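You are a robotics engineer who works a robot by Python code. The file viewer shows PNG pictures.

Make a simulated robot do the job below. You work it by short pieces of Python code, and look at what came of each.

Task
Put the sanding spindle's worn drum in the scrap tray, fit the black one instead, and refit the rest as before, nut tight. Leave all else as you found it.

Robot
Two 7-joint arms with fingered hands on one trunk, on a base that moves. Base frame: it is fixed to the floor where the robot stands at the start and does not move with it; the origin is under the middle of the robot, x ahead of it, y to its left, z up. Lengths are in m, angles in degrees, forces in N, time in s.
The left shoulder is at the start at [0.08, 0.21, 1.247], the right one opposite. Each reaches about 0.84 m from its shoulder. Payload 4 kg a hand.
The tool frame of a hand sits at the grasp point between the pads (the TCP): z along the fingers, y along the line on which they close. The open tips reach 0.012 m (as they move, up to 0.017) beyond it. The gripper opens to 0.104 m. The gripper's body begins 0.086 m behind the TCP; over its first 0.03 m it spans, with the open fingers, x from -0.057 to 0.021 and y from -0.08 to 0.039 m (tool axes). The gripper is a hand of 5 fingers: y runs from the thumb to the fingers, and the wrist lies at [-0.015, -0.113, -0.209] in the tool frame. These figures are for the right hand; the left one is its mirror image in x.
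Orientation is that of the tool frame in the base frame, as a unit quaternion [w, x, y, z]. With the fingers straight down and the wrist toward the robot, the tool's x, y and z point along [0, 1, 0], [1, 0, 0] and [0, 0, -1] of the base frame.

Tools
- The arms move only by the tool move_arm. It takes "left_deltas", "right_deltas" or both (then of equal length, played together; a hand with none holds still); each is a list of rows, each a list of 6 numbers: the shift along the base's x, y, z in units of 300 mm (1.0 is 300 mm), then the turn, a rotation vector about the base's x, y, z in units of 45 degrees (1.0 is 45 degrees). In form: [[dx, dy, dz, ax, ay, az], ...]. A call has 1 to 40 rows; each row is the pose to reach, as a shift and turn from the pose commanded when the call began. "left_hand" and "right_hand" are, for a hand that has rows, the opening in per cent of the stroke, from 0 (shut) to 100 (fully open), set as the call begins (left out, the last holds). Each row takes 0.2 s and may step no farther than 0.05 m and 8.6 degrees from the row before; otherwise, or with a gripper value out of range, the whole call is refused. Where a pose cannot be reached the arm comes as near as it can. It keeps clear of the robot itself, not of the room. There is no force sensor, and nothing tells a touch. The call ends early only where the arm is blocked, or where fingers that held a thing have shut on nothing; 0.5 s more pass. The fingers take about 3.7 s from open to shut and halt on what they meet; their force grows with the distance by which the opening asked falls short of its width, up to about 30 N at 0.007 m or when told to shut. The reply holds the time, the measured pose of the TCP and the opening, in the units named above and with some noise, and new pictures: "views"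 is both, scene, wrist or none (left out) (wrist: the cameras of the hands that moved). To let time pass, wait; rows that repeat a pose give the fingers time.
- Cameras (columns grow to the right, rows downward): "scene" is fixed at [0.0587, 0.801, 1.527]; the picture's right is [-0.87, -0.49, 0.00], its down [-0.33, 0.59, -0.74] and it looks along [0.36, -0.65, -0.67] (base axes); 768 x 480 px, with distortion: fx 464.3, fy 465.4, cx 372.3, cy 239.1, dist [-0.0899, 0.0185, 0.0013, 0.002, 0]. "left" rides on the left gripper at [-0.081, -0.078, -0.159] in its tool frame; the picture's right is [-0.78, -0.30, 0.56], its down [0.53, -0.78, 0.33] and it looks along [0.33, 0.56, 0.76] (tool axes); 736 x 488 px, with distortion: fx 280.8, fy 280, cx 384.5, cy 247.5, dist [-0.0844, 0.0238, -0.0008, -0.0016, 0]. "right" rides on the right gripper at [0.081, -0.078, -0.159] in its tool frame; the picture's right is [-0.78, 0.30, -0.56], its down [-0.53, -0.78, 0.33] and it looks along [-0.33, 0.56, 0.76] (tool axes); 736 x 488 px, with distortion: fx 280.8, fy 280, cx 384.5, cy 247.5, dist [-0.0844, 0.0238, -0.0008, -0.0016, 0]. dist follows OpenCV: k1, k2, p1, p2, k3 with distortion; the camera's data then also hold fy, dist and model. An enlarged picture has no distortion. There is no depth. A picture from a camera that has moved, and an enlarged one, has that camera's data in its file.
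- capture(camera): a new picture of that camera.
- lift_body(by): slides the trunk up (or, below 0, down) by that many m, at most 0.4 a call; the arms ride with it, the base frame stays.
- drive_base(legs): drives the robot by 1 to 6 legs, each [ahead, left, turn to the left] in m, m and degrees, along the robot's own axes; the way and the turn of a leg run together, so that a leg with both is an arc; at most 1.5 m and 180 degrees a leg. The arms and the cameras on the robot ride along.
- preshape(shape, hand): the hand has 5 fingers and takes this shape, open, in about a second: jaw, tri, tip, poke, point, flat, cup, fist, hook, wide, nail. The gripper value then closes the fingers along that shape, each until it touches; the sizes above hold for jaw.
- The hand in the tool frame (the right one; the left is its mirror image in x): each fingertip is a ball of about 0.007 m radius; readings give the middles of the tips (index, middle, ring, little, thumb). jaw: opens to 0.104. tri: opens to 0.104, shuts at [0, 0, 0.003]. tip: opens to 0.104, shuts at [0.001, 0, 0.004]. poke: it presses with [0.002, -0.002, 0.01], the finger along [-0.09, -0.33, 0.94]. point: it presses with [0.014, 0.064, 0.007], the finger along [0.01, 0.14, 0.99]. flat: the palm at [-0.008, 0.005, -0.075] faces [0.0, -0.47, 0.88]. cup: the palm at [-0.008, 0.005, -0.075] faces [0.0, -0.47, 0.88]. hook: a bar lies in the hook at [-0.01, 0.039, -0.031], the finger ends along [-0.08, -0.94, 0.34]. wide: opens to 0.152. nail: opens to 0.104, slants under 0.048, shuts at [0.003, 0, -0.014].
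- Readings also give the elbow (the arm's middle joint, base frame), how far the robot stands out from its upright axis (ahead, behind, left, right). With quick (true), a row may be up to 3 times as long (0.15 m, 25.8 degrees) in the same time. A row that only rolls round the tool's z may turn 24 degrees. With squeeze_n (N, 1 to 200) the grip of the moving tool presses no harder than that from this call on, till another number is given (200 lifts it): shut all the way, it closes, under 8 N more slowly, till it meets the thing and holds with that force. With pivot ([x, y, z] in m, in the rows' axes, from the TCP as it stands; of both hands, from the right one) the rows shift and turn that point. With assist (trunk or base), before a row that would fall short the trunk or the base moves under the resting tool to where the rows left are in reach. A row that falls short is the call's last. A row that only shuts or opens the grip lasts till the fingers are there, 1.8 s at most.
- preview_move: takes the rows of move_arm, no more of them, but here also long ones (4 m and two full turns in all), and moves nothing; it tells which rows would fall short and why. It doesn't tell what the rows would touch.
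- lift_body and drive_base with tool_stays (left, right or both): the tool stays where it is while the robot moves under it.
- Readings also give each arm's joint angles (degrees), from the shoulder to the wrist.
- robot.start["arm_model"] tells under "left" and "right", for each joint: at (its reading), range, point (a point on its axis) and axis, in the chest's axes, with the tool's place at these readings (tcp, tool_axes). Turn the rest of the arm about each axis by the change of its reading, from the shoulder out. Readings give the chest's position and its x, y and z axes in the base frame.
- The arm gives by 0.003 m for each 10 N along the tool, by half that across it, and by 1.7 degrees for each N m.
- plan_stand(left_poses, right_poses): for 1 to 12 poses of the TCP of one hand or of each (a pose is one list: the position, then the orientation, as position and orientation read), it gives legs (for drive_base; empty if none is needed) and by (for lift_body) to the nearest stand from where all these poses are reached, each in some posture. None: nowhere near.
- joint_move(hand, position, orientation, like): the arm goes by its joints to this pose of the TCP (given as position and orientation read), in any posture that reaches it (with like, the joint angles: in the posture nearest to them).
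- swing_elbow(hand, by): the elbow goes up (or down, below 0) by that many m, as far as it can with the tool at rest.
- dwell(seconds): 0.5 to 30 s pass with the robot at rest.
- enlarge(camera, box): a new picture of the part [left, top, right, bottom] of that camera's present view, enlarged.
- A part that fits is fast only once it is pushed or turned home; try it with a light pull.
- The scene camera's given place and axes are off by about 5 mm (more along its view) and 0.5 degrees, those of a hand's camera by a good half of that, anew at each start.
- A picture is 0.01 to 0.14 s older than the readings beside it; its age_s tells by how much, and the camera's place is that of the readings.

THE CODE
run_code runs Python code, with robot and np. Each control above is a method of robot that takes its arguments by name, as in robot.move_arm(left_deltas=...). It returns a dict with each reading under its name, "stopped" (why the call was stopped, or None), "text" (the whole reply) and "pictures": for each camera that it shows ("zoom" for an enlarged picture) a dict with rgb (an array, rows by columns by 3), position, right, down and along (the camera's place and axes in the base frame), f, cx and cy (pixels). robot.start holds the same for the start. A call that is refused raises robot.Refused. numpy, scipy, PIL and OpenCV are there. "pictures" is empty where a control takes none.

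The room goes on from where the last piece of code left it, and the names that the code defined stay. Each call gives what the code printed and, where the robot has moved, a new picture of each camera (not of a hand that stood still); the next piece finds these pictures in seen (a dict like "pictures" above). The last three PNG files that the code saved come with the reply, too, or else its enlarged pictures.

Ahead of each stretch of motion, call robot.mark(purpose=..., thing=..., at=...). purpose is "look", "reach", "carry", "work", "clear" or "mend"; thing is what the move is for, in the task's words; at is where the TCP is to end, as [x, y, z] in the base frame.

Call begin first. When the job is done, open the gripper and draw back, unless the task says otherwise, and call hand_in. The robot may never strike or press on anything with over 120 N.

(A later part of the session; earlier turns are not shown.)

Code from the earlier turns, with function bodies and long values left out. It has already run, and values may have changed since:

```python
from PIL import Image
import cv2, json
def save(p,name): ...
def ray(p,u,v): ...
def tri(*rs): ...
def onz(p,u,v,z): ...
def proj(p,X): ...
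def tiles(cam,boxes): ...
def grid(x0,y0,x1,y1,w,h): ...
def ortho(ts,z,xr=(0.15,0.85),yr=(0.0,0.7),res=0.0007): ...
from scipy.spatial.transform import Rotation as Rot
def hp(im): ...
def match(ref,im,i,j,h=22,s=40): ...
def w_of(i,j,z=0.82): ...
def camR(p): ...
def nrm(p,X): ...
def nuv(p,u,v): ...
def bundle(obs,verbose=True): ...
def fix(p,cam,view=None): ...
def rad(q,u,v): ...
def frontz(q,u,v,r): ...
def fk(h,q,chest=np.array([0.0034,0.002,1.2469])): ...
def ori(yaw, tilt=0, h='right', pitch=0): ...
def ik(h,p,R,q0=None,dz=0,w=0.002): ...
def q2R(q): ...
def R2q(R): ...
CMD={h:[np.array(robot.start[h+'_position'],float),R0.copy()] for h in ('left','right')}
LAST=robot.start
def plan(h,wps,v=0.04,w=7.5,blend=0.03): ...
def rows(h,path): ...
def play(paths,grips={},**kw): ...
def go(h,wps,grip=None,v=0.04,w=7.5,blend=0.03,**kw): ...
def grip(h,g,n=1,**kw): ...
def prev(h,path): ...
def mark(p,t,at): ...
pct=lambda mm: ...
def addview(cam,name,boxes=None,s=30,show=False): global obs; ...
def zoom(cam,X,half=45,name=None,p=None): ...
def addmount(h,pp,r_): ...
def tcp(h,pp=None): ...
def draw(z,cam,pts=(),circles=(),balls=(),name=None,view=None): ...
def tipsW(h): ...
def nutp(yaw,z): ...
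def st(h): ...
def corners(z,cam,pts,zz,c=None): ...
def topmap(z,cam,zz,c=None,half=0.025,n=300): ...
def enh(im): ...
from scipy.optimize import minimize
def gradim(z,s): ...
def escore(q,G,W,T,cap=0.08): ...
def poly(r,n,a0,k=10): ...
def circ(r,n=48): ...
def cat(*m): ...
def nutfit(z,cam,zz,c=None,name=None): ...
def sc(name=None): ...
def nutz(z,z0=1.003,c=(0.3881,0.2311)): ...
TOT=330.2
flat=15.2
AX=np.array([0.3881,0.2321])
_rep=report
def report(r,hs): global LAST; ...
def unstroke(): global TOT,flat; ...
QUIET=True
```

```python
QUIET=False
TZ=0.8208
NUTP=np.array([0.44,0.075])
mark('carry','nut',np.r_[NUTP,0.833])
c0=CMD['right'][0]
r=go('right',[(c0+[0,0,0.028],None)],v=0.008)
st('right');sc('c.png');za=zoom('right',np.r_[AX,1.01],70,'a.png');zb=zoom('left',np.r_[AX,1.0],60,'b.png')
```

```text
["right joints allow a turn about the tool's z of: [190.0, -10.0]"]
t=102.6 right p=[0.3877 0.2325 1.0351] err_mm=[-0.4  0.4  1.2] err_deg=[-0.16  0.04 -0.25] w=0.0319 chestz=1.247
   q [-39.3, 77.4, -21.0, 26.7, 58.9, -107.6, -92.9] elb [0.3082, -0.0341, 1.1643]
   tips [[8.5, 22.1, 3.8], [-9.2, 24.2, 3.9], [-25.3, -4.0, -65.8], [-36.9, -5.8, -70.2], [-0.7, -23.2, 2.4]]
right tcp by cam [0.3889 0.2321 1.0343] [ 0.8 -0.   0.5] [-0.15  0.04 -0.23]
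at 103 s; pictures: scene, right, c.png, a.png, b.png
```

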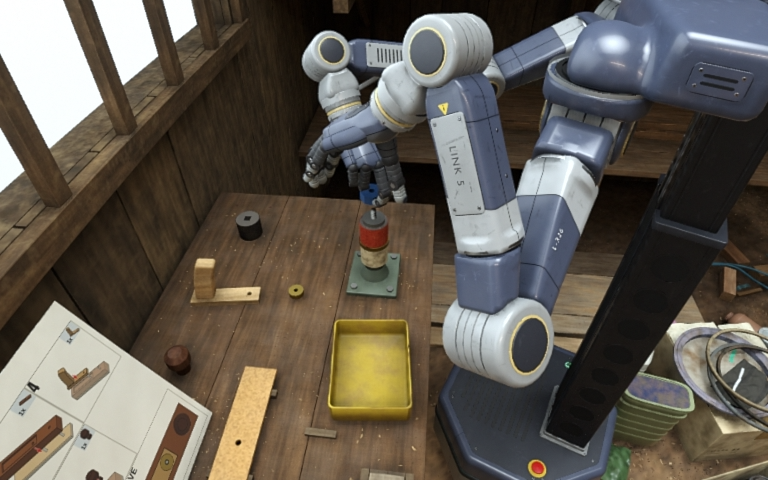

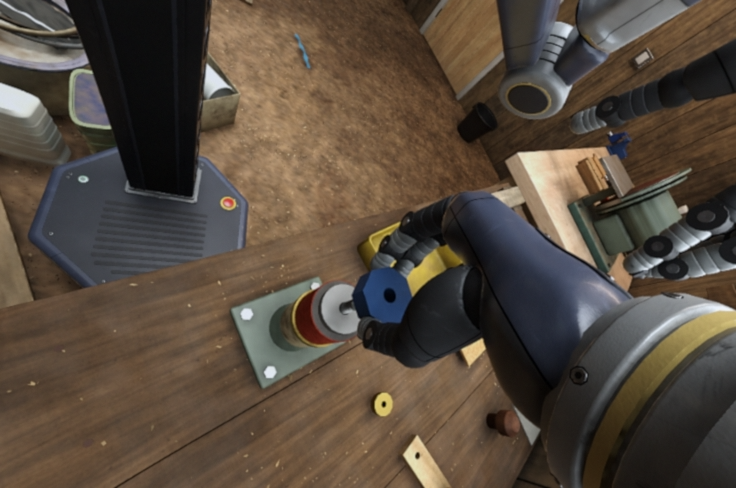

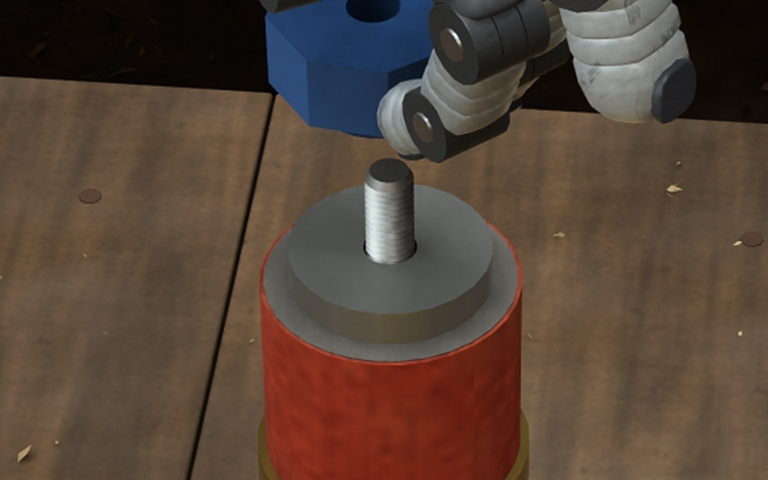

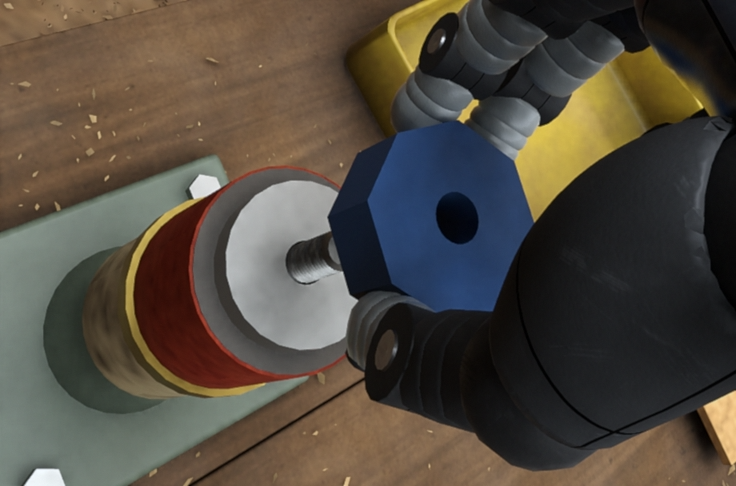

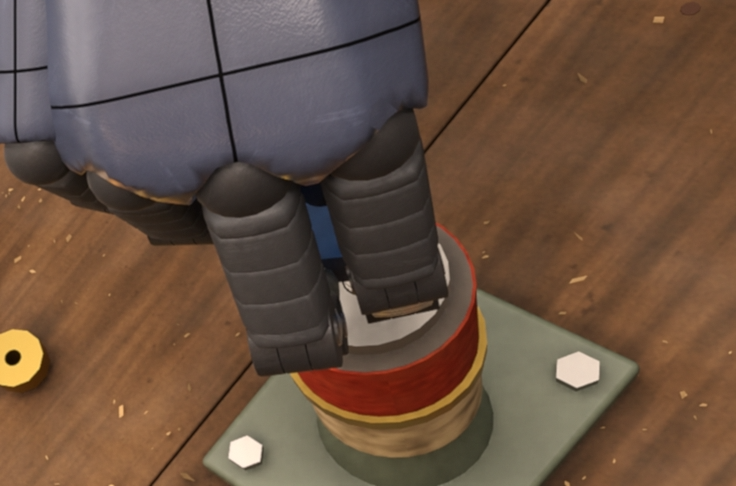

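```python
def m_nut(o):
    a=np.radians(22.5+45*np.arange(8));V=0.0211*np.c_[np.cos(a),np.sin(a),0*a];h=0.017
    ms=[poly(0.0211,8,22.5),circ(0.0053,24)];vis=[]
    for i in range(8):
        mid=(V[i]+V[(i+1)%8])/2;vis.append((o-mid)@mid/np.linalg.norm(o-mid)/np.linalg.norm(mid)>0.05)
    t=(np.arange(8)+.5)/8
    for i in range(8):
        if vis[i]:
            e=V[(i+1)%8]-V[i];ms.append((V[i]+np.outer(t,e)-[0,0,h],np.tile(e/np.linalg.norm(e),(8,1))))
        if vis[i] or vis[i-1]: ms.append((V[i]-np.outer(t,[0,0,h]),np.tile([0,0,1.],(8,1))))
    return cat(*ms)
def m_cyl(r,h,hole):
    def m(o):
        b=np.arctan2(o[1],o[0]);d=np.arccos(min(0.99,r/np.hypot(o[0],o[1])))
        a=b+np.linspace(-d,d,30);ms=[circ(r,64),hole,(np.c_[r*np.cos(a),r*np.sin(a),0*a-h],np.c_[-np.sin(a),np.cos(a),0*a])]
        k=max(2,int(h/0.004));t=(np.arange(k)+.5)/k
        for e in (b-d,b+d): ms.append((np.c_[0*t+r*np.cos(e),0*t+r*np.sin(e),-h*t],np.tile([0,0,1.],(k,1))))
        return cat(*ms)
    return m
def fit6(model,zs,p0,R0_,free=(0,1,2,3,4,5),sig=(7,3.5,1.5),names=None,tries=6,spread=2.0,quiet=False):
    qs=[z if c is None else fix(z,c) for z,c in zs];free=list(free)
    def pose(x):
        y=np.zeros(6);y[free]=x;return p0+y[:3]/1000,Rot.from_rotvec(np.radians(y[3:]*2.5)).as_matrix()@R0_
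    def pts(x,q):
        p,R=pose(x);W,T=model(R.T@(q['position']-p));return W@R.T+p,T@R.T
    def f(x,Gs): return -np.mean([escore(q,G,*pts(x,q)) for q,G in zip(qs,Gs)])
    n=len(free);rng=np.random.default_rng(0);xs=[np.zeros(n)]+[rng.normal(0,spread,n) for _ in range(tries-1)]
    for s in sig:
        Gs=[gradim(q,s) for q in qs]
        rs=sorted((minimize(f,x,args=(Gs,),method='BFGS',options=dict(eps=0.02,gtol=1e-3,maxiter=40)) for x in xs),key=lambda r:r.fun)
        xs=[r.x for r in rs[:max(1,len(rs)*2//3)]]
    x=xs[0];p,R=pose(x)
    if names:
        for q,nm in zip(qs,names):
            im=q['rgb'].copy()
            for u,v in proj(q,pts(x,q)[0]): cv2.circle(im,(int(round(u)),int(round(v))),1,(0,255,0),-1)
            Image.fromarray(im).save(nm)
    if not quiet: print('fit p',p.round(4),'axis',R[:,2].round(3),'tilt',np.degrees(np.arccos(min(1,R[2,2]))).round(1),'yaw',np.degrees(np.arctan2(R[1,0],R[0,0])).round(1),'score',[round(escore(q,G,*pts(x,q)),2) for q,G in zip(qs,Gs)])
    return p,R
Rz=lambda a:Rot.from_euler('z',a,degrees=True).as_matrix()
zs_=zoom('scene',np.r_[AX,1.02],40)
pn,Rn=fit6(m_nut,[(za,'right'),(zs_,'scene')],np.r_[AX+[0.002,0.003],1.039],Rz(13),names=['a.png','b.png'])
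```

```text
fit p [0.389  0.2345 1.0408] axis [-0.002 -0.002  1.   ] tilt 0.2 yaw 13.8 score [np.float64(0.77), np.float64(0.64)]
at 103 s; pictures: a.png, b.png
```

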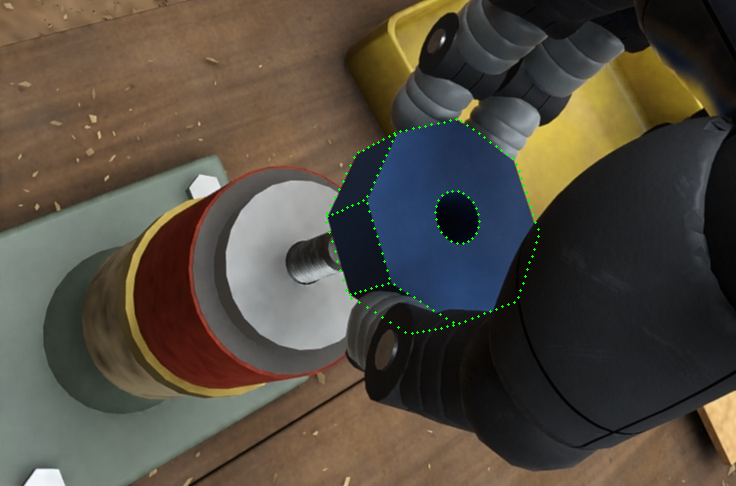

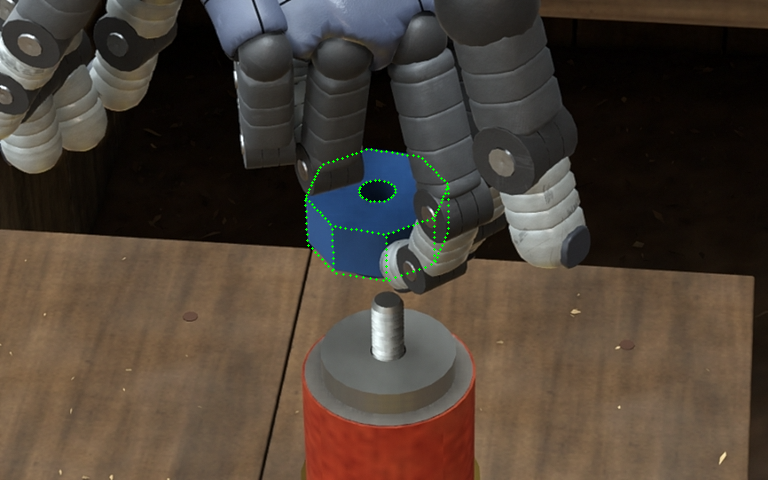

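```python
def inhand(h,p,R):
    t,Rt=CMD[h];return Rt.T@(p-t),Rt.T@R
nut_h=inhand('right',pn,Rn);print(nut_h[0])
path=plan('right',[((0.425,0.12,1.04),ori(112)),(np.r_[NUTP,0.93],ori(85)),(np.r_[NUTP,0.86],ori(75))],blend=0.04)
path+=[(np.r_[NUTP,z],ori(75)) for z in (0.851,0.845,0.8415,0.840)]
prev('right',path)
mark('carry','nut',np.r_[NUTP,0.840])
r=play({'right':path});st('right')
za=zoom('right',np.r_[NUTP,0.84],70);zb=zoom('left',np.r_[NUTP,0.84],41);zs_=zoom('scene',np.r_[NUTP,0.84],40)
t,Rt=CMD['right']
pn,Rn=fit6(m_nut,[(za,'right'),(zb,'left'),(zs_,'scene')],t+Rt@nut_h[0],Rt@nut_h[1],names=['a.png','b.png','c.png'],tries=3)
```

```text
[-0.00254682  0.00032178 -0.00691127]
every row is in reach
right fingertips at the last pose, as now bent (base frame): [[0.437, 0.099, 0.836], [0.455, 0.096, 0.836], [0.464, 0.065, 0.906], [0.474, 0.061, 0.91], [0.433, 0.052, 0.837]]
["right joints allow a turn about the tool's z of: [200.0, -120.0]"]
t=106.9 right p=[0.4381 0.0743 0.8393] err_mm=[-1.9 -0.7 -0.7] err_deg=[-0.14 -0.21  0.18] w=0.0315 chestz=1.2476
   q [-16.1, 22.4, -14.2, 81.4, 31.2, -76.1, -44.9] elb [0.1757, -0.1891, 0.964]
   tips [[8.5, 22.1, 3.8], [-9.2, 24.2, 3.9], [-25.3, -4.0, -65.8], [-36.9, -5.8, -70.2], [-0.7, -23.2, 2.4]]
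right tcp by cam [0.4371 0.0739 0.8389] [-2.9 -1.1 -1.1] [-0.14 -0.1   0.13]
fit p [0.4392 0.0739 0.8457] axis [ 0.004 -0.013  1.   ] tilt 0.8 yaw -64.0 score [np.float64(0.69), np.float64(0.62), np.float64(0.61)]
at 107 s; pictures: scene, right, a.png, b.png, c.png
```

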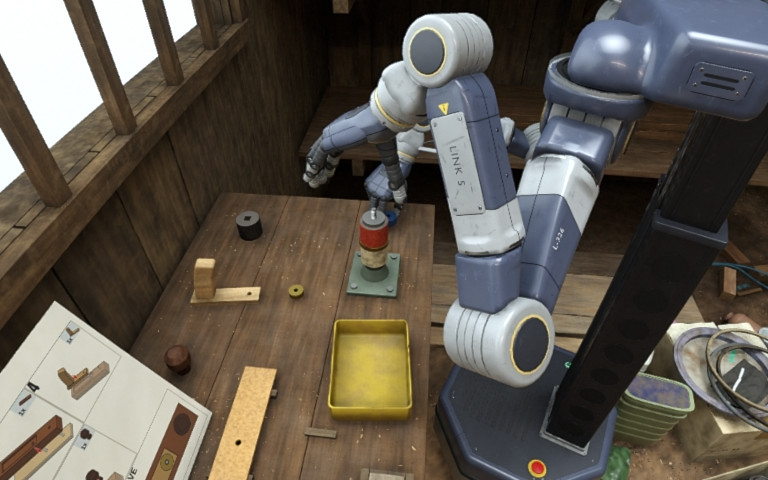

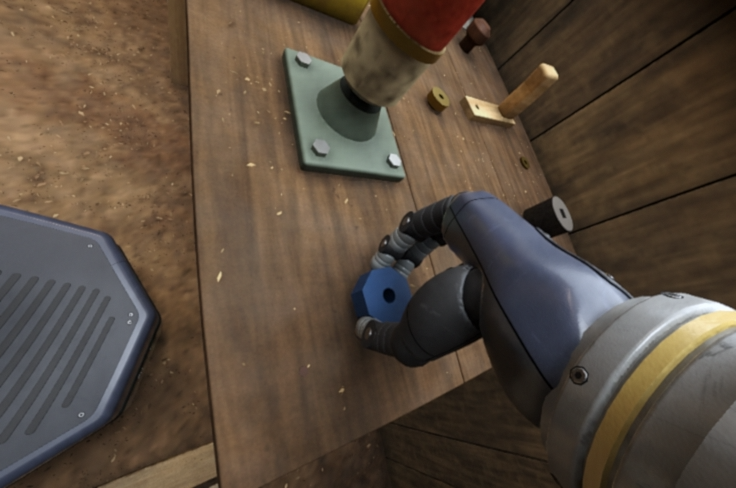

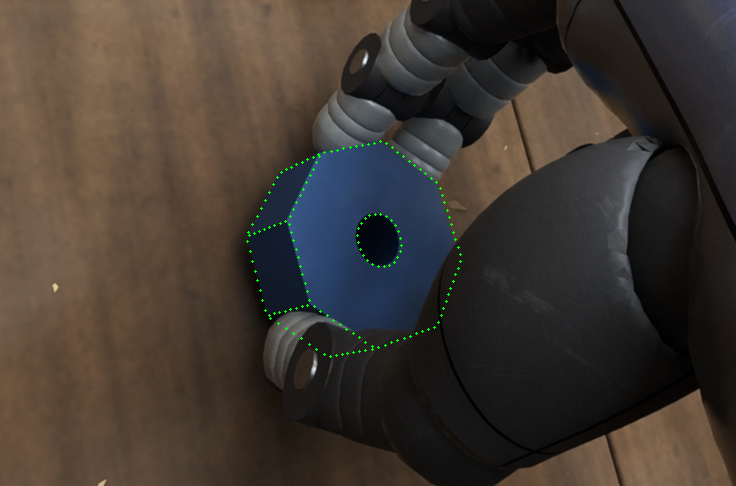

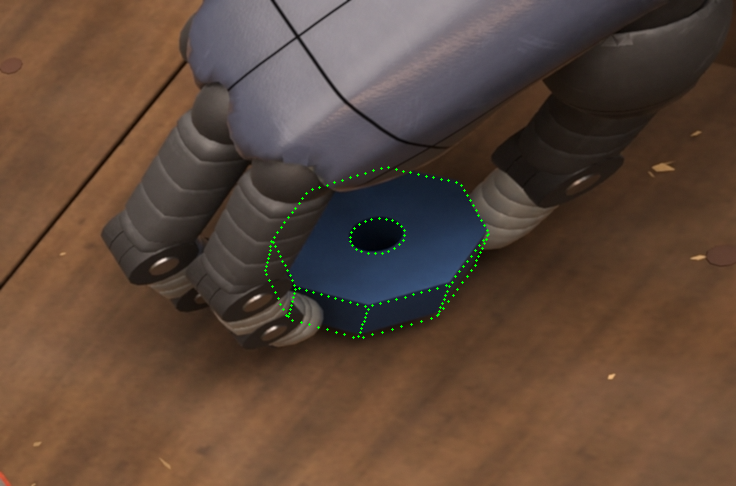

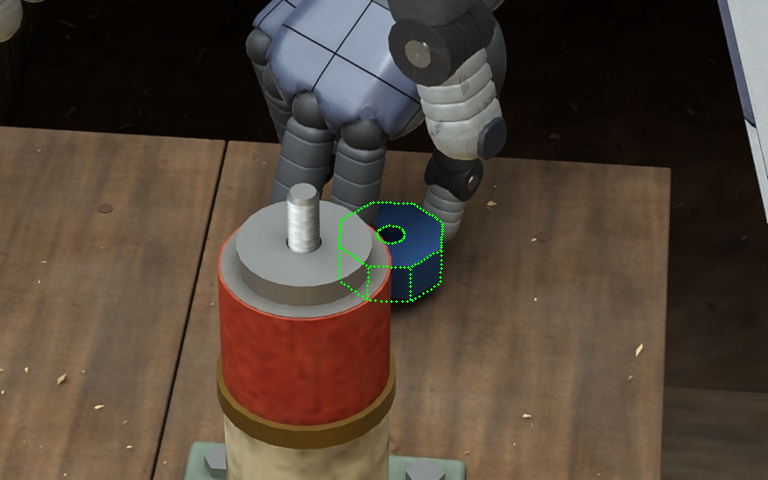

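```python
ref_s=robot.enlarge(camera='scene',box=[335,195,415,275])['pictures']['zoom'];ref_s2=sc();ref_l=zoom('left',np.r_[AX,0.965],45)
mw=m_cyl(0.021,0.008,circ(0.0056,16))
pw,Rw=fit6(mw,[(ref_s2,'scene'),(ref_l,'left')],np.r_[AX,0.977],np.eye(3),free=(0,1,2),sig=(3,1.5),tries=3,spread=1)
mr=m_cyl(0.027,0.045,circ(0.0263,32))
pr,Rr=fit6(mr,[(ref_s,'scene'),(ref_l,'left')],np.r_[AX,0.969],np.eye(3),free=(0,1,2),sig=(3,1.2),tries=3,spread=1,names=['a.png','b.png'])
ps_,_=fit6(lambda o:circ(0.0043,32),[(ref_s2,'scene'),(ref_l,'left')],np.r_[AX,0.998],np.eye(3),free=(0,1,2),sig=(3,1.2),tries=3,spread=.5)
mark('clear','nut',np.r_[NUTP,0.90])
r=grip('right',pct(58))
mark('reach','red drum with the washer',np.r_[AX,0.955])
r=go('right',[(np.r_[NUTP,0.93],ori(72)),((0.425,0.12,1.03),ori(60)),(np.r_[AX,1.025],ori(45))],grip=pct(72),blend=0.04)
st('right')
zb=zoom('left',np.r_[NUTP,0.84],41);zs_=zoom('scene',np.r_[NUTP,0.84],40,'c.png')
```

```text
fit p [0.3877 0.2319 0.9788] axis [0. 0. 1.] tilt 0.0 yaw 0.0 score [np.float64(0.79), np.float64(0.84)]
fit p [0.3878 0.2321 0.9712] axis [0. 0. 1.] tilt 0.0 yaw 0.0 score [np.float64(0.81), np.float64(0.86)]
fit p [0.3879 0.2315 0.9983] axis [0. 0. 1.] tilt 0.0 yaw 0.0 score [np.float64(0.78), np.float64(0.75)]
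["right joints allow a turn about the tool's z of: [200.0, -120.0]"]
t=108.6 right p=[0.4382 0.0744 0.8395] err_mm=[-1.8 -0.6 -0.5] err_deg=[-0.14 -0.21  0.18] w=0.059 chestz=1.2476
   q [-16.1, 22.4, -14.2, 81.4, 31.2, -76.1, -44.9] elb [0.1757, -0.1891, 0.964]
   tips [[8.9, 35.2, 4.1], [-9.2, 35.6, 3.7], [-24.9, -7.0, -56.5], [-37.1, -8.2, -61.3], [-0.2, -38.1, 3.0]]
["right joints allow a turn about the tool's z of: [80.0, -120.0]"]
t=111.0 right p=[0.3871 0.2365 1.0268] err_mm=[-1.   4.4  1.8] err_deg=[-0.51 -0.04 -0.18] w=0.0732 chestz=1.2465
   q [-42.9, 49.4, -20.6, 82.3, 5.3, -93.7, 18.7] elb [0.2443, -0.0693, 1.0357]
   tips [[8.6, 43.1, 3.6], [-9.2, 42.5, 3.7], [-24.7, -6.6, -55.9], [-37.1, -8.2, -61.3], [-0.5, -43.8, 2.8]]
right tcp by cam [0.3883 0.2352 1.0255] [0.2 3.1 0.5] [-0.44  0.06 -0.04]
at 111 s; pictures: scene, right, a.png, b.png, c.png
```

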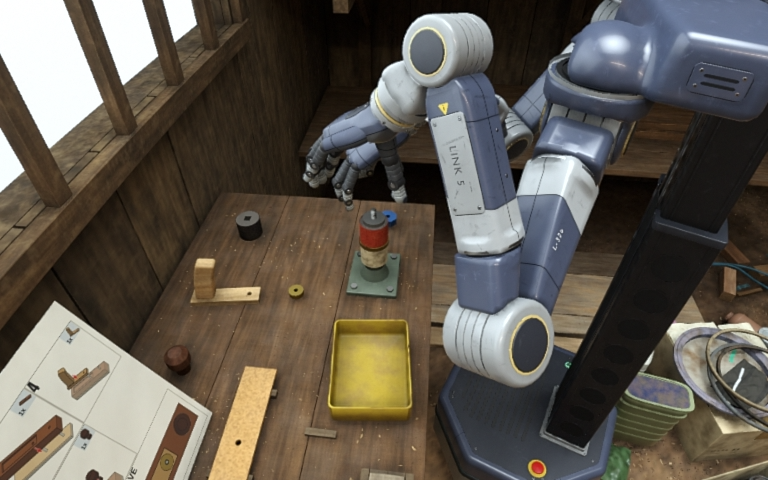

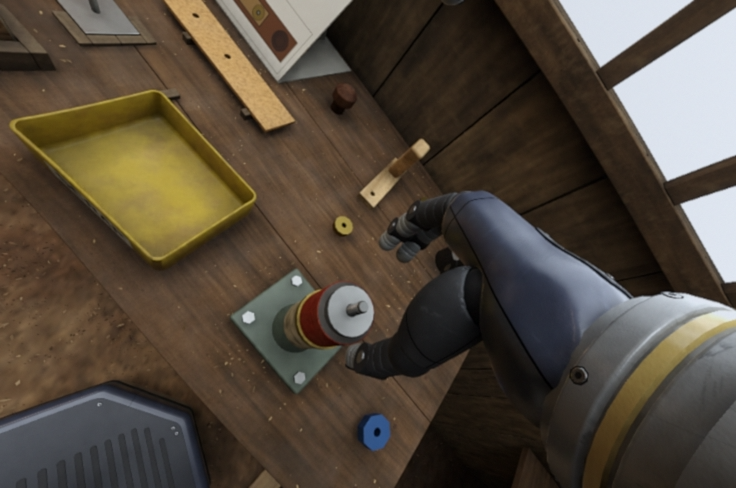

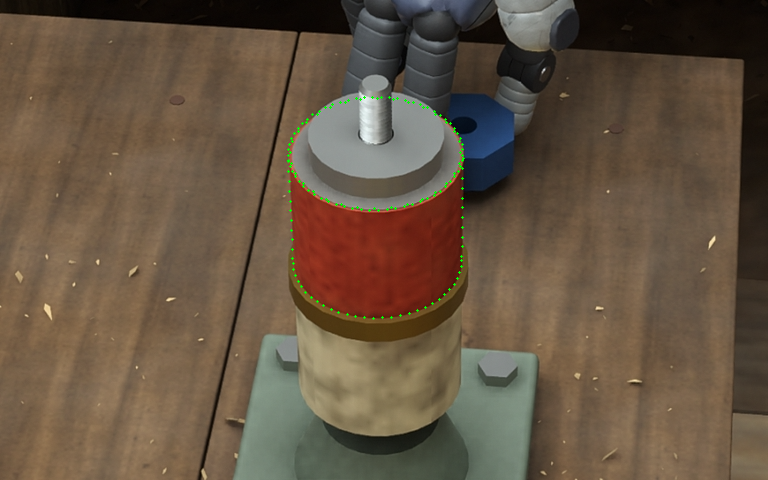

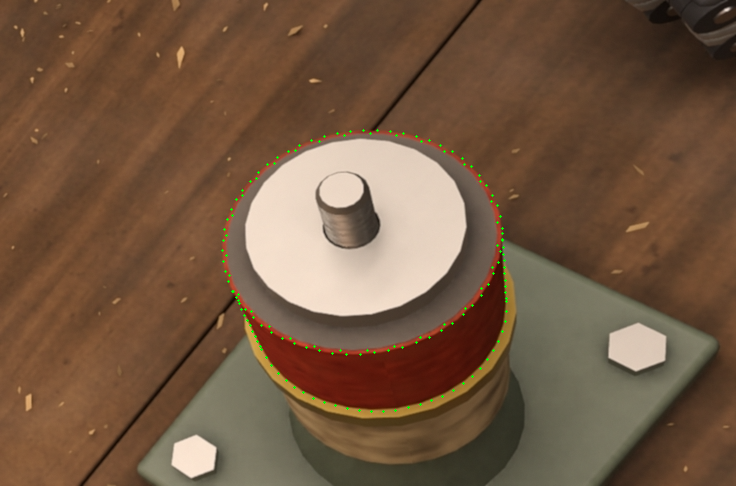

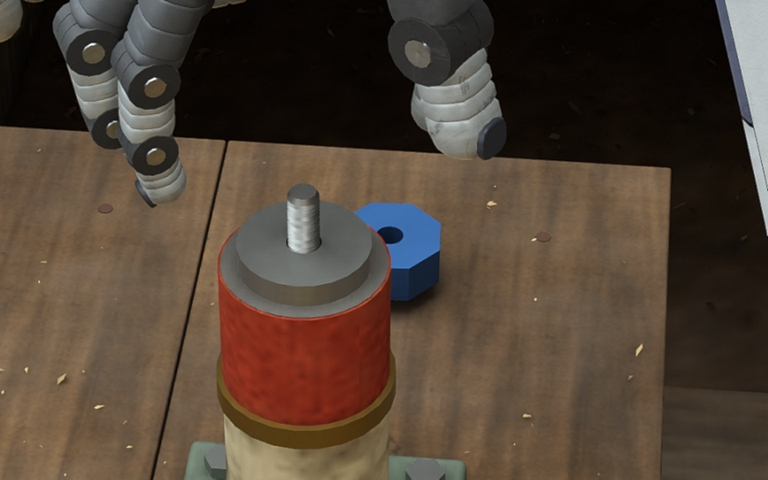

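```python
zn=zoom('right',np.r_[NUTP,0.84],41)
pnut,Rnut=fit6(m_nut,[(zn,'right'),(zs_,'scene')],pn,Rz(-64),free=(0,1,2,5),tries=3)
ref_r=zoom('right',np.r_[AX,0.96],60)
AX=np.array([0.3879,0.2319])
r=go('right',[(np.r_[AX,0.957],None)],v=0.02)
st('right');ref_r2=zoom('right',np.r_[AX,0.96],80)
r=grip('right',pct(38),squeeze_n=12)
st('right')
za=zoom('right',np.r_[AX,0.96],80,'a.png');zb=zoom('left',np.r_[AX,0.96],50,'b.png');zs_=zoom('scene',np.r_[AX,0.98],45,'c.png')
```

```text
fit p [0.44   0.0752 0.8465] axis [0. 0. 1.] tilt 0.0 yaw -64.0 score [np.float64(0.88), np.float64(0.61)]
["right joints allow a turn about the tool's z of: [110.0, -110.0]"]
t=112.5 right p=[0.3883 0.2333 0.9549] err_mm=[ 0.4  1.4 -2.1] err_deg=[-0.47  0.07  0.23] w=0.0732 chestz=1.2465
   q [-41.7, 40.6, -22.0, 80.9, 3.2, -83.8, 18.8] elb [0.2194, -0.097, 1.0072]
   tips [[8.6, 43.1, 3.6], [-9.2, 42.5, 3.7], [-24.7, -6.6, -55.9], [-37.1, -8.2, -61.3], [-0.5, -43.8, 2.8]]
right tcp by cam [0.3864 0.2316 0.9557] [-1.5 -0.3 -1.3] [-0.36  0.06  0.07]
["right joints allow a turn about the tool's z of: [110.0, -110.0]"]
t=113.8 right p=[0.3885 0.2333 0.9548] err_mm=[ 0.6  1.4 -2.2] err_deg=[-0.26 -0.02 -0.03] w=0.046 chestz=1.2465
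   q [-41.7, 40.5, -22.0, 81.0, 3.1, -83.7, 18.8] elb [0.2194, -0.097, 1.0072]
   tips [[9.0, 29.1, 3.6], [-9.1, 29.7, 4.4], [-25.2, -6.8, -59.7], [-35.9, -6.7, -65.9], [-0.1, -32.3, 3.3]]
right tcp by cam [0.3866 0.2316 0.9556] [-1.3 -0.3 -1.4] [-0.31  0.    0.05]
at 114 s; pictures: scene, right, a.png, b.png, c.png
```

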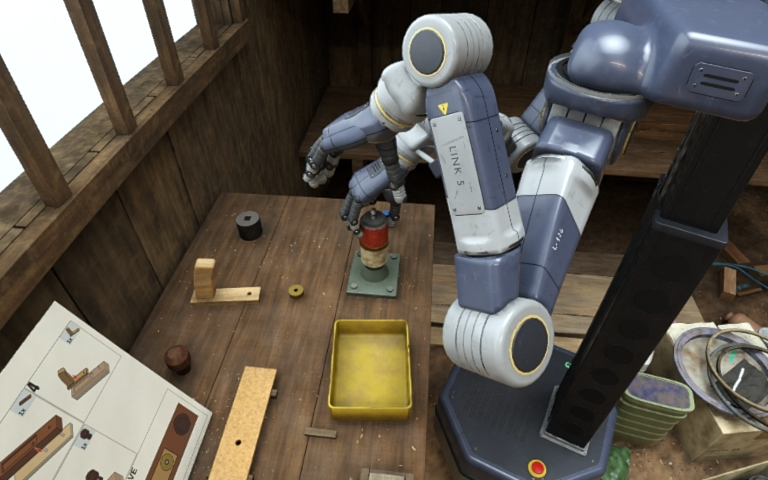

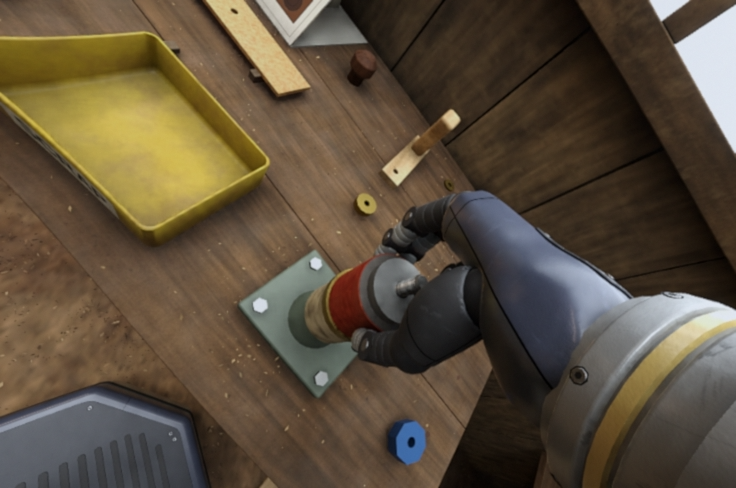

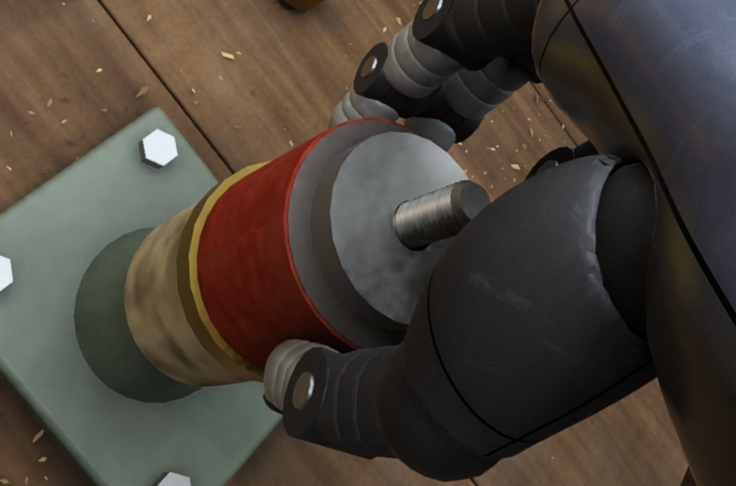

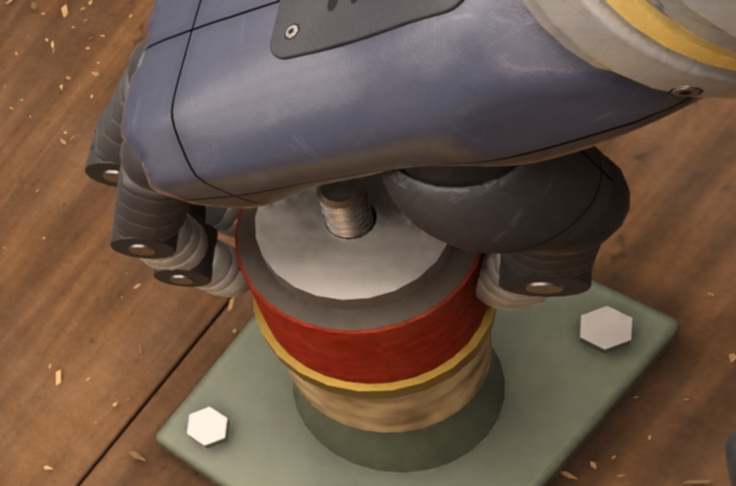

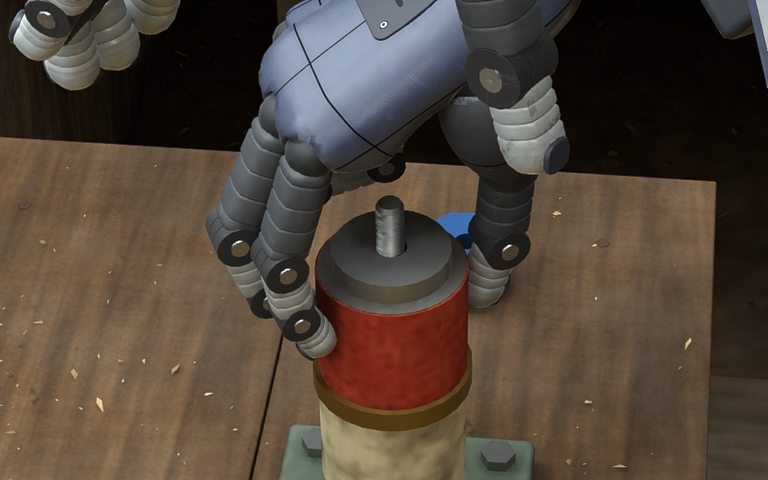

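```python
REDP=np.array([0.535,0.150])
ref_r3=za
mark('carry','red drum with the washer',np.r_[REDP,0.851])
r=go('right',[(np.r_[AX,1.045],None)],v=0.008)
st('right')
za=zoom('right',np.r_[AX,1.048],80,'a.png');zb=zoom('left',np.r_[AX,1.0],70,'b.png');zs_=zoom('scene',np.r_[AX,0.99],45,'c.png')
```

```text
["right joints allow a turn about the tool's z of: [80.0, -120.0]"]
t=116.8 right p=[0.3875 0.232  1.0448] err_mm=[-0.4  0.1 -0.2] err_deg=[-0.36  0.03  0.08] w=0.0458 chestz=1.2465
   q [-42.9, 51.3, -19.9, 83.1, 6.0, -96.3, 18.1] elb [0.2479, -0.062, 1.046]
   tips [[9.0, 29.1, 3.6], [-8.9, 30.2, 3.8], [-25.0, -4.1, -66.1], [-37.6, -4.8, -70.9], [-0.1, -32.3, 3.3]]
right tcp by cam [0.387  0.2318 1.0429] [-0.9 -0.1 -2.1] [-0.33  0.05  0.14]
at 117 s; pictures: scene, right, a.png, b.png, c.png
```

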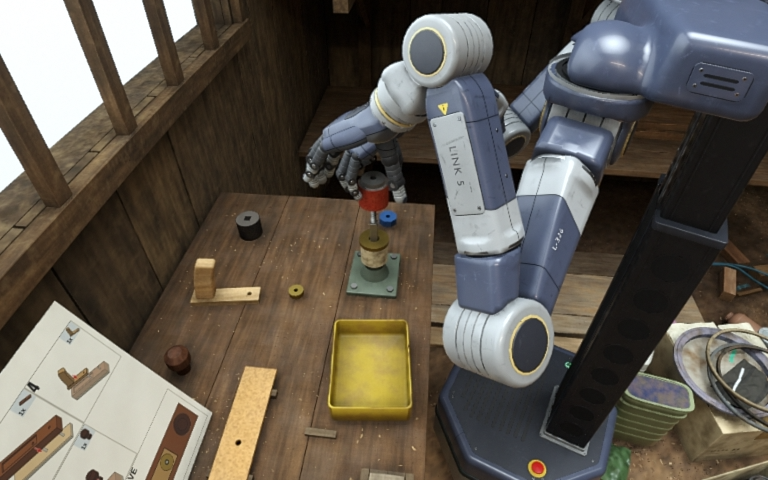

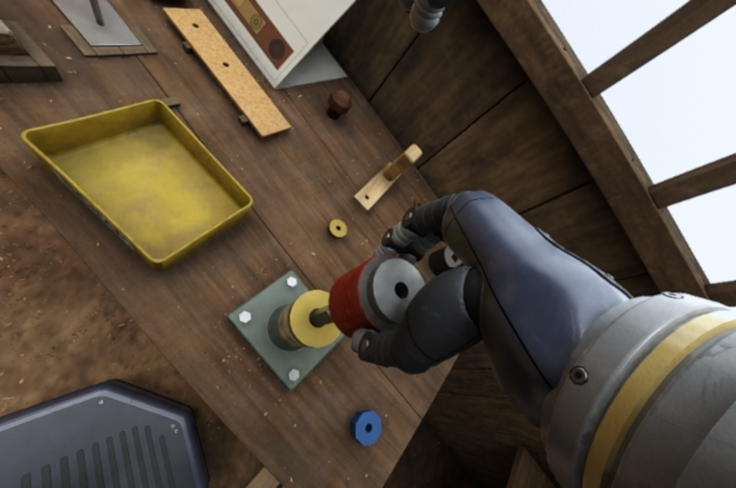

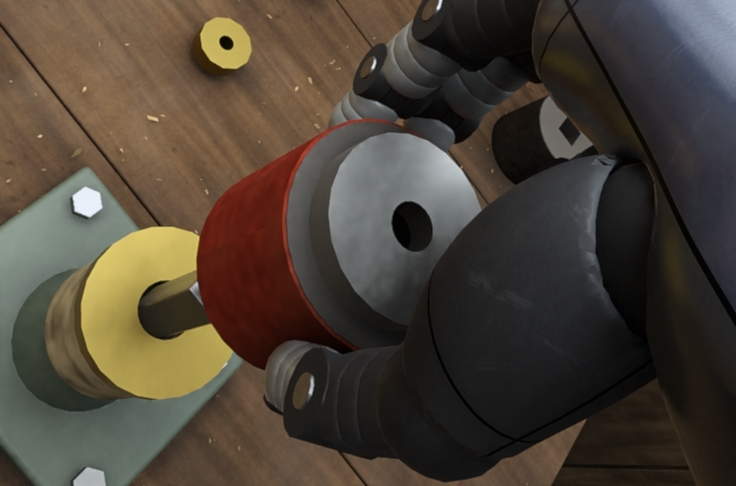

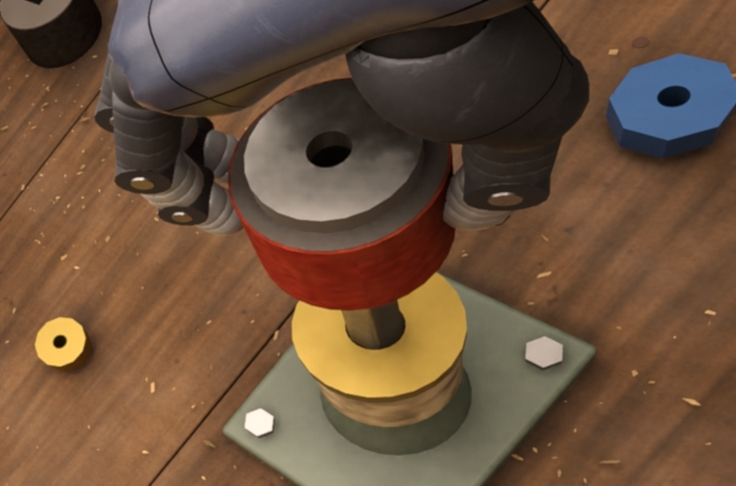

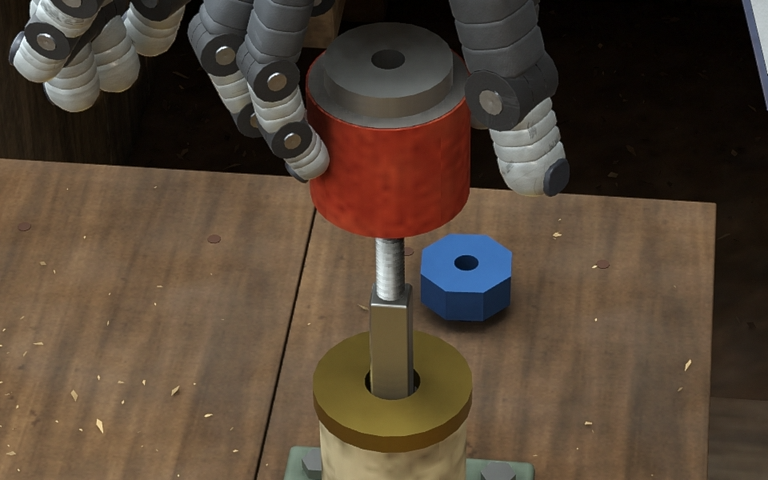

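```python
def m_red(o):
    W,T=mw(o-[0,0,0.008]);return cat(m_cyl(0.027,0.045,circ(0.0263,8))(o),(W+[0,0,0.008],T))
pr1,Rr1=fit6(m_red,[(za,'right'),(zb,'left'),(zs_,'scene')],np.r_[AX,1.059],np.eye(3),free=(0,1,2,3,4),tries=3,sig=(4,2,1.2),spread=1)
red_up=(za,zb,zs_)
zt=TZ+0.045-(pr1[2]-1.045)-0.0003;print(zt)
path=plan('right',[(np.r_[REDP,1.045],None),(np.r_[REDP,zt+0.02],None)],v=0.03,blend=0.06)
path+=[(np.r_[REDP,zt+z],ori(45)) for z in (0.012,0.006,0.002,0)]
r=play({'right':path});st('right')
za=zoom('right',np.r_[REDP,0.855],80);zb=zoom('left',np.r_[REDP,0.85],41);zs_=zoom('scene',np.r_[REDP,0.85],40)
pr2,Rr2=fit6(m_red,[(za,'right'),(zb,'left'),(zs_,'scene')],np.r_[REDP,0.866],np.eye(3),free=(0,1,2,3,4),tries=3,sig=(4,2,1.2),spread=1,names=['a.png'])
sh_s=robot.enlarge(camera='scene',box=[335,195,415,275])['pictures']['zoom'];save(sh_s,'b.png');sh_l=zoom('left',np.r_[AX,0.965],41,'c.png')
```

```text
fit p [0.3877 0.2314 1.0584] axis [-0.008  0.005  1.   ] tilt 0.5 yaw 0.0 score [np.float64(0.41), np.float64(0.73), np.float64(0.76)]
0.8520675767494238
["right joints allow a turn about the tool's z of: [90.0, -60.0]"]
t=120.6 right p=[0.5337 0.1503 0.8533] err_mm=[-1.3  0.3  1.2] err_deg=[-0.24 -0.27  0.08] w=0.0458 chestz=1.2471
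   q [-27.2, 39.4, -14.8, 59.5, 12.6, -60.8, -5.8] elb [0.2379, -0.1336, 1.0041]
   tips [[9.0, 29.1, 3.6], [-9.3, 29.9, 4.4], [-25.0, -4.1, -66.1], [-37.6, -4.8, -70.9], [-0.1, -32.3, 3.3]]
right tcp by cam [0.5344 0.1494 0.8531] [-0.6 -0.6  1. ] [-0.13 -0.24  0.09]
fit p [0.5335 0.1489 0.8684] axis [-0.002  0.01   1.   ] tilt 0.6 yaw 0.0 score [np.float64(0.53), np.float64(0.77), np.float64(0.75)]
at 121 s; pictures: scene, right, a.png, b.png, c.png
```

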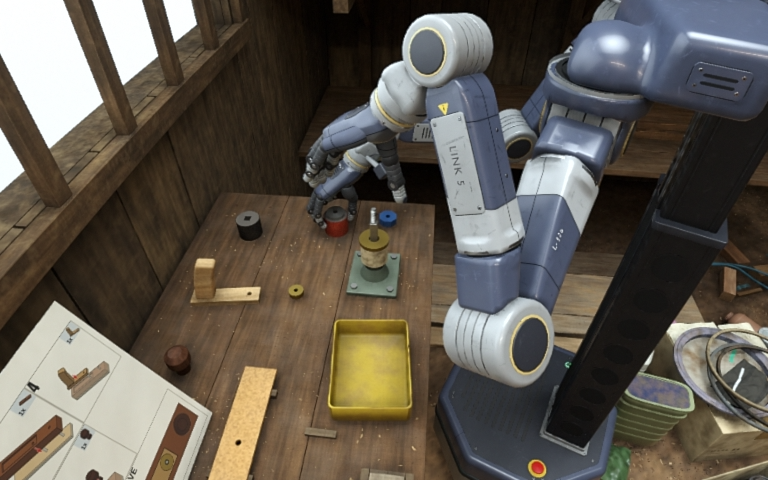

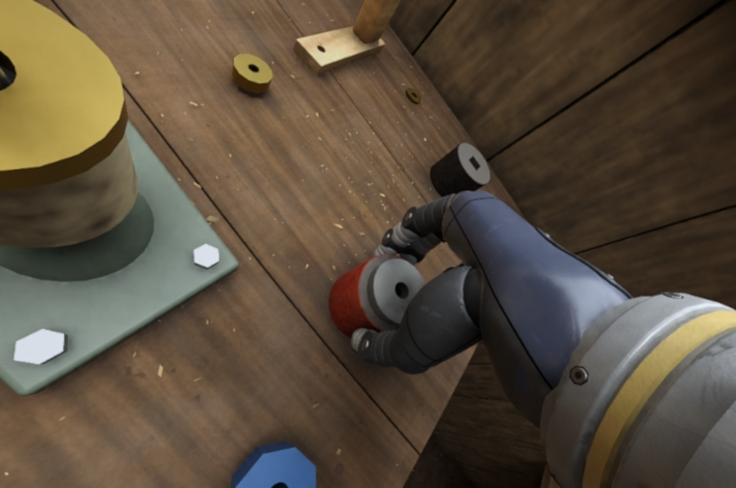

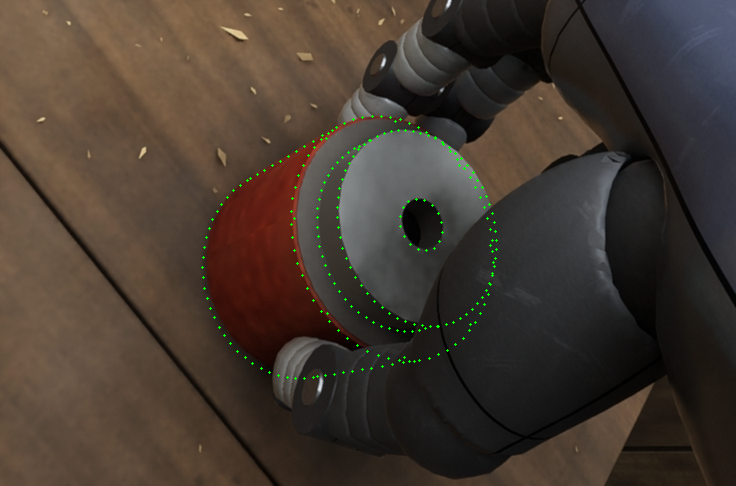

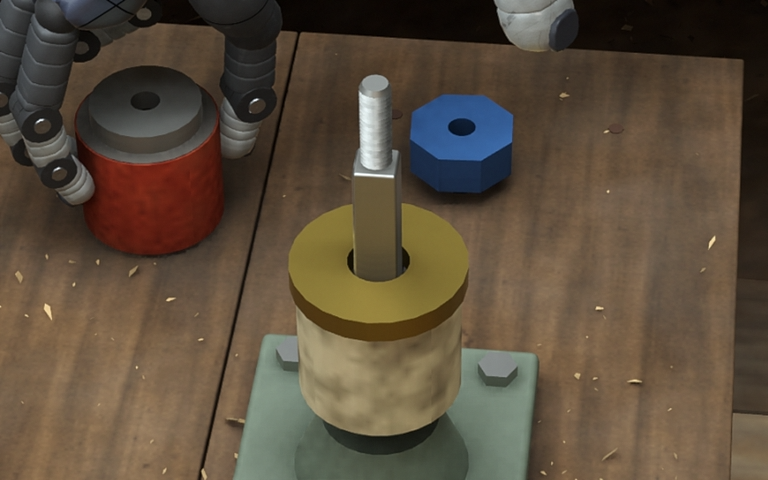

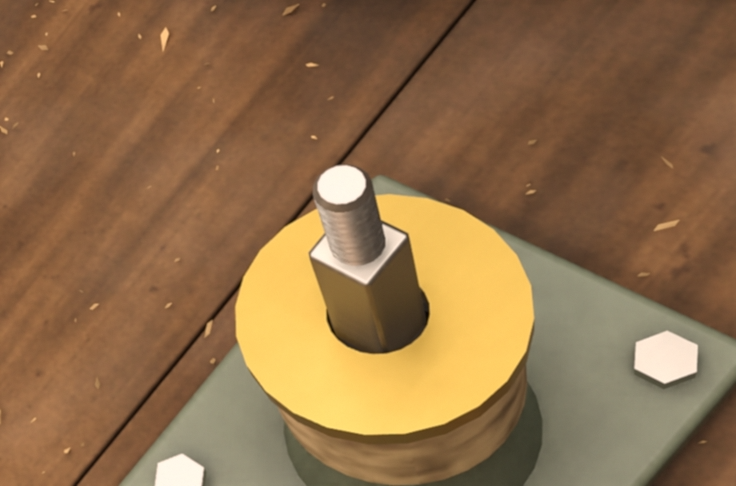

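```python
r=play({'right':[(np.r_[REDP,zt-0.0028],ori(45))]});st('right')
red_set=zoom('right',np.r_[REDP,0.855],80)
mark('clear','red drum with the washer',np.r_[REDP,0.92])
r=grip('right',pct(74))
red_rel=zoom('right',np.r_[REDP,0.855],80,'a.png')
qs=fix(sh_s,'scene');ql=fix(sh_l,'left')
print(tri(ray(qs,353,176),ray(ql,310,255)),tri(ray(qs,395,179),ray(ql,367,286)),tri(ray(qs,400,152),ray(ql,409,235)))
def m_sq(s):
    def m(o):
        W,T=poly(s/np.sqrt(2),4,45,10);a=np.radians(45+90*np.arange(4));ms=[(W,T)]
        V=s/np.sqrt(2)*np.c_[np.cos(a),np.sin(a),0*a];far=np.argmin(V@o)
        for i in range(4):
            if i!=far: ms.append((V[i]-np.outer(np.linspace(0.002,0.038,14),[0,0,1]),np.tile([0,0,1.],(14,1))))
        return cat(*ms)
    return m
for s in (0.0125,0.013,0.0135,0.014): print(s);fit6(m_sq(s),[(sh_s,'scene'),(sh_l,'left')],np.r_[AX,0.966],Rz(22.4),free=(0,1,2,5),sig=(2,1),tries=2,spread=.5)
m_sp=m_cyl(0.029,0.008,circ(0.0102,24))
psp,_=fit6(m_sp,[(sh_s,'scene'),(sh_l,'left')],np.r_[AX,0.925],np.eye(3),free=(0,1,2),sig=(3,1.2),tries=2,spread=.5,names=['b.png','c.png'])
```

```text
["right joints allow a turn about the tool's z of: [90.0, -60.0]"]
t=121.0 right p=[0.5357 0.1505 0.8514] err_mm=[0.7 0.5 2.1] err_deg=[-0.13 -0.32  0.08] w=0.0458 chestz=1.2471
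   q [-27.3, 39.4, -14.8, 59.1, 12.7, -60.4, -5.8] elb [0.2379, -0.1336, 1.0041]
   tips [[9.0, 29.1, 3.6], [-9.3, 29.9, 4.4], [-25.0, -4.1, -66.1], [-37.6, -4.8, -70.9], [-0.1, -32.3, 3.3]]
right tcp by cam [0.5341 0.1501 0.8504] [-0.9  0.1  1.1] [-0.04 -0.2   0.16]
["right joints allow a turn about the tool's z of: [90.0, -60.0]"]
t=122.5 right p=[0.5336 0.1499 0.8507] err_mm=[-1.4 -0.1  1.4] err_deg=[-0.19 -0.17  0.08] w=0.0748 chestz=1.2471
   q [-27.3, 39.2, -14.8, 59.2, 12.6, -60.3, -5.7] elb [0.2379, -0.1336, 1.0041]
   tips [[9.4, 43.9, 4.7], [-8.7, 44.4, 4.1], [-24.9, -6.1, -56.7], [-36.5, -7.8, -61.8], [-0.7, -45.1, 2.3]]
(array([0.3916, 0.2399, 0.9659]), [0.0002, 0.0002]) (array([0.3795, 0.2353, 0.9663]), [0.0004, 0.0004]) (array([0.3844, 0.2232, 0.9662]), [0.0005, 0.0005])
0.0125
fit p [0.3882 0.2319 0.9666] axis [0. 0. 1.] tilt 0.0 yaw 24.6 score [np.float64(0.67), np.float64(0.74)]
0.013
fit p [0.3876 0.2321 0.9682] axis [0. 0. 1.] tilt 0.0 yaw 21.0 score [np.float64(0.76), np.float64(0.72)]
0.0135
fit p [0.388  0.2316 0.9669] axis [0. 0. 1.] tilt 0.0 yaw 21.5 score [np.float64(0.77), np.float64(0.56)]
0.014
fit p [0.3883 0.2313 0.9664] axis [0. 0. 1.] tilt 0.0 yaw 21.6 score [np.float64(0.71), np.float64(0.48)]
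fit p [0.3881 0.2317 0.9255] axis [0. 0. 1.] tilt 0.0 yaw 0.0 score [np.float64(0.79), np.float64(0.85)]
at 123 s; pictures: scene, right, a.png, b.png, c.png
```

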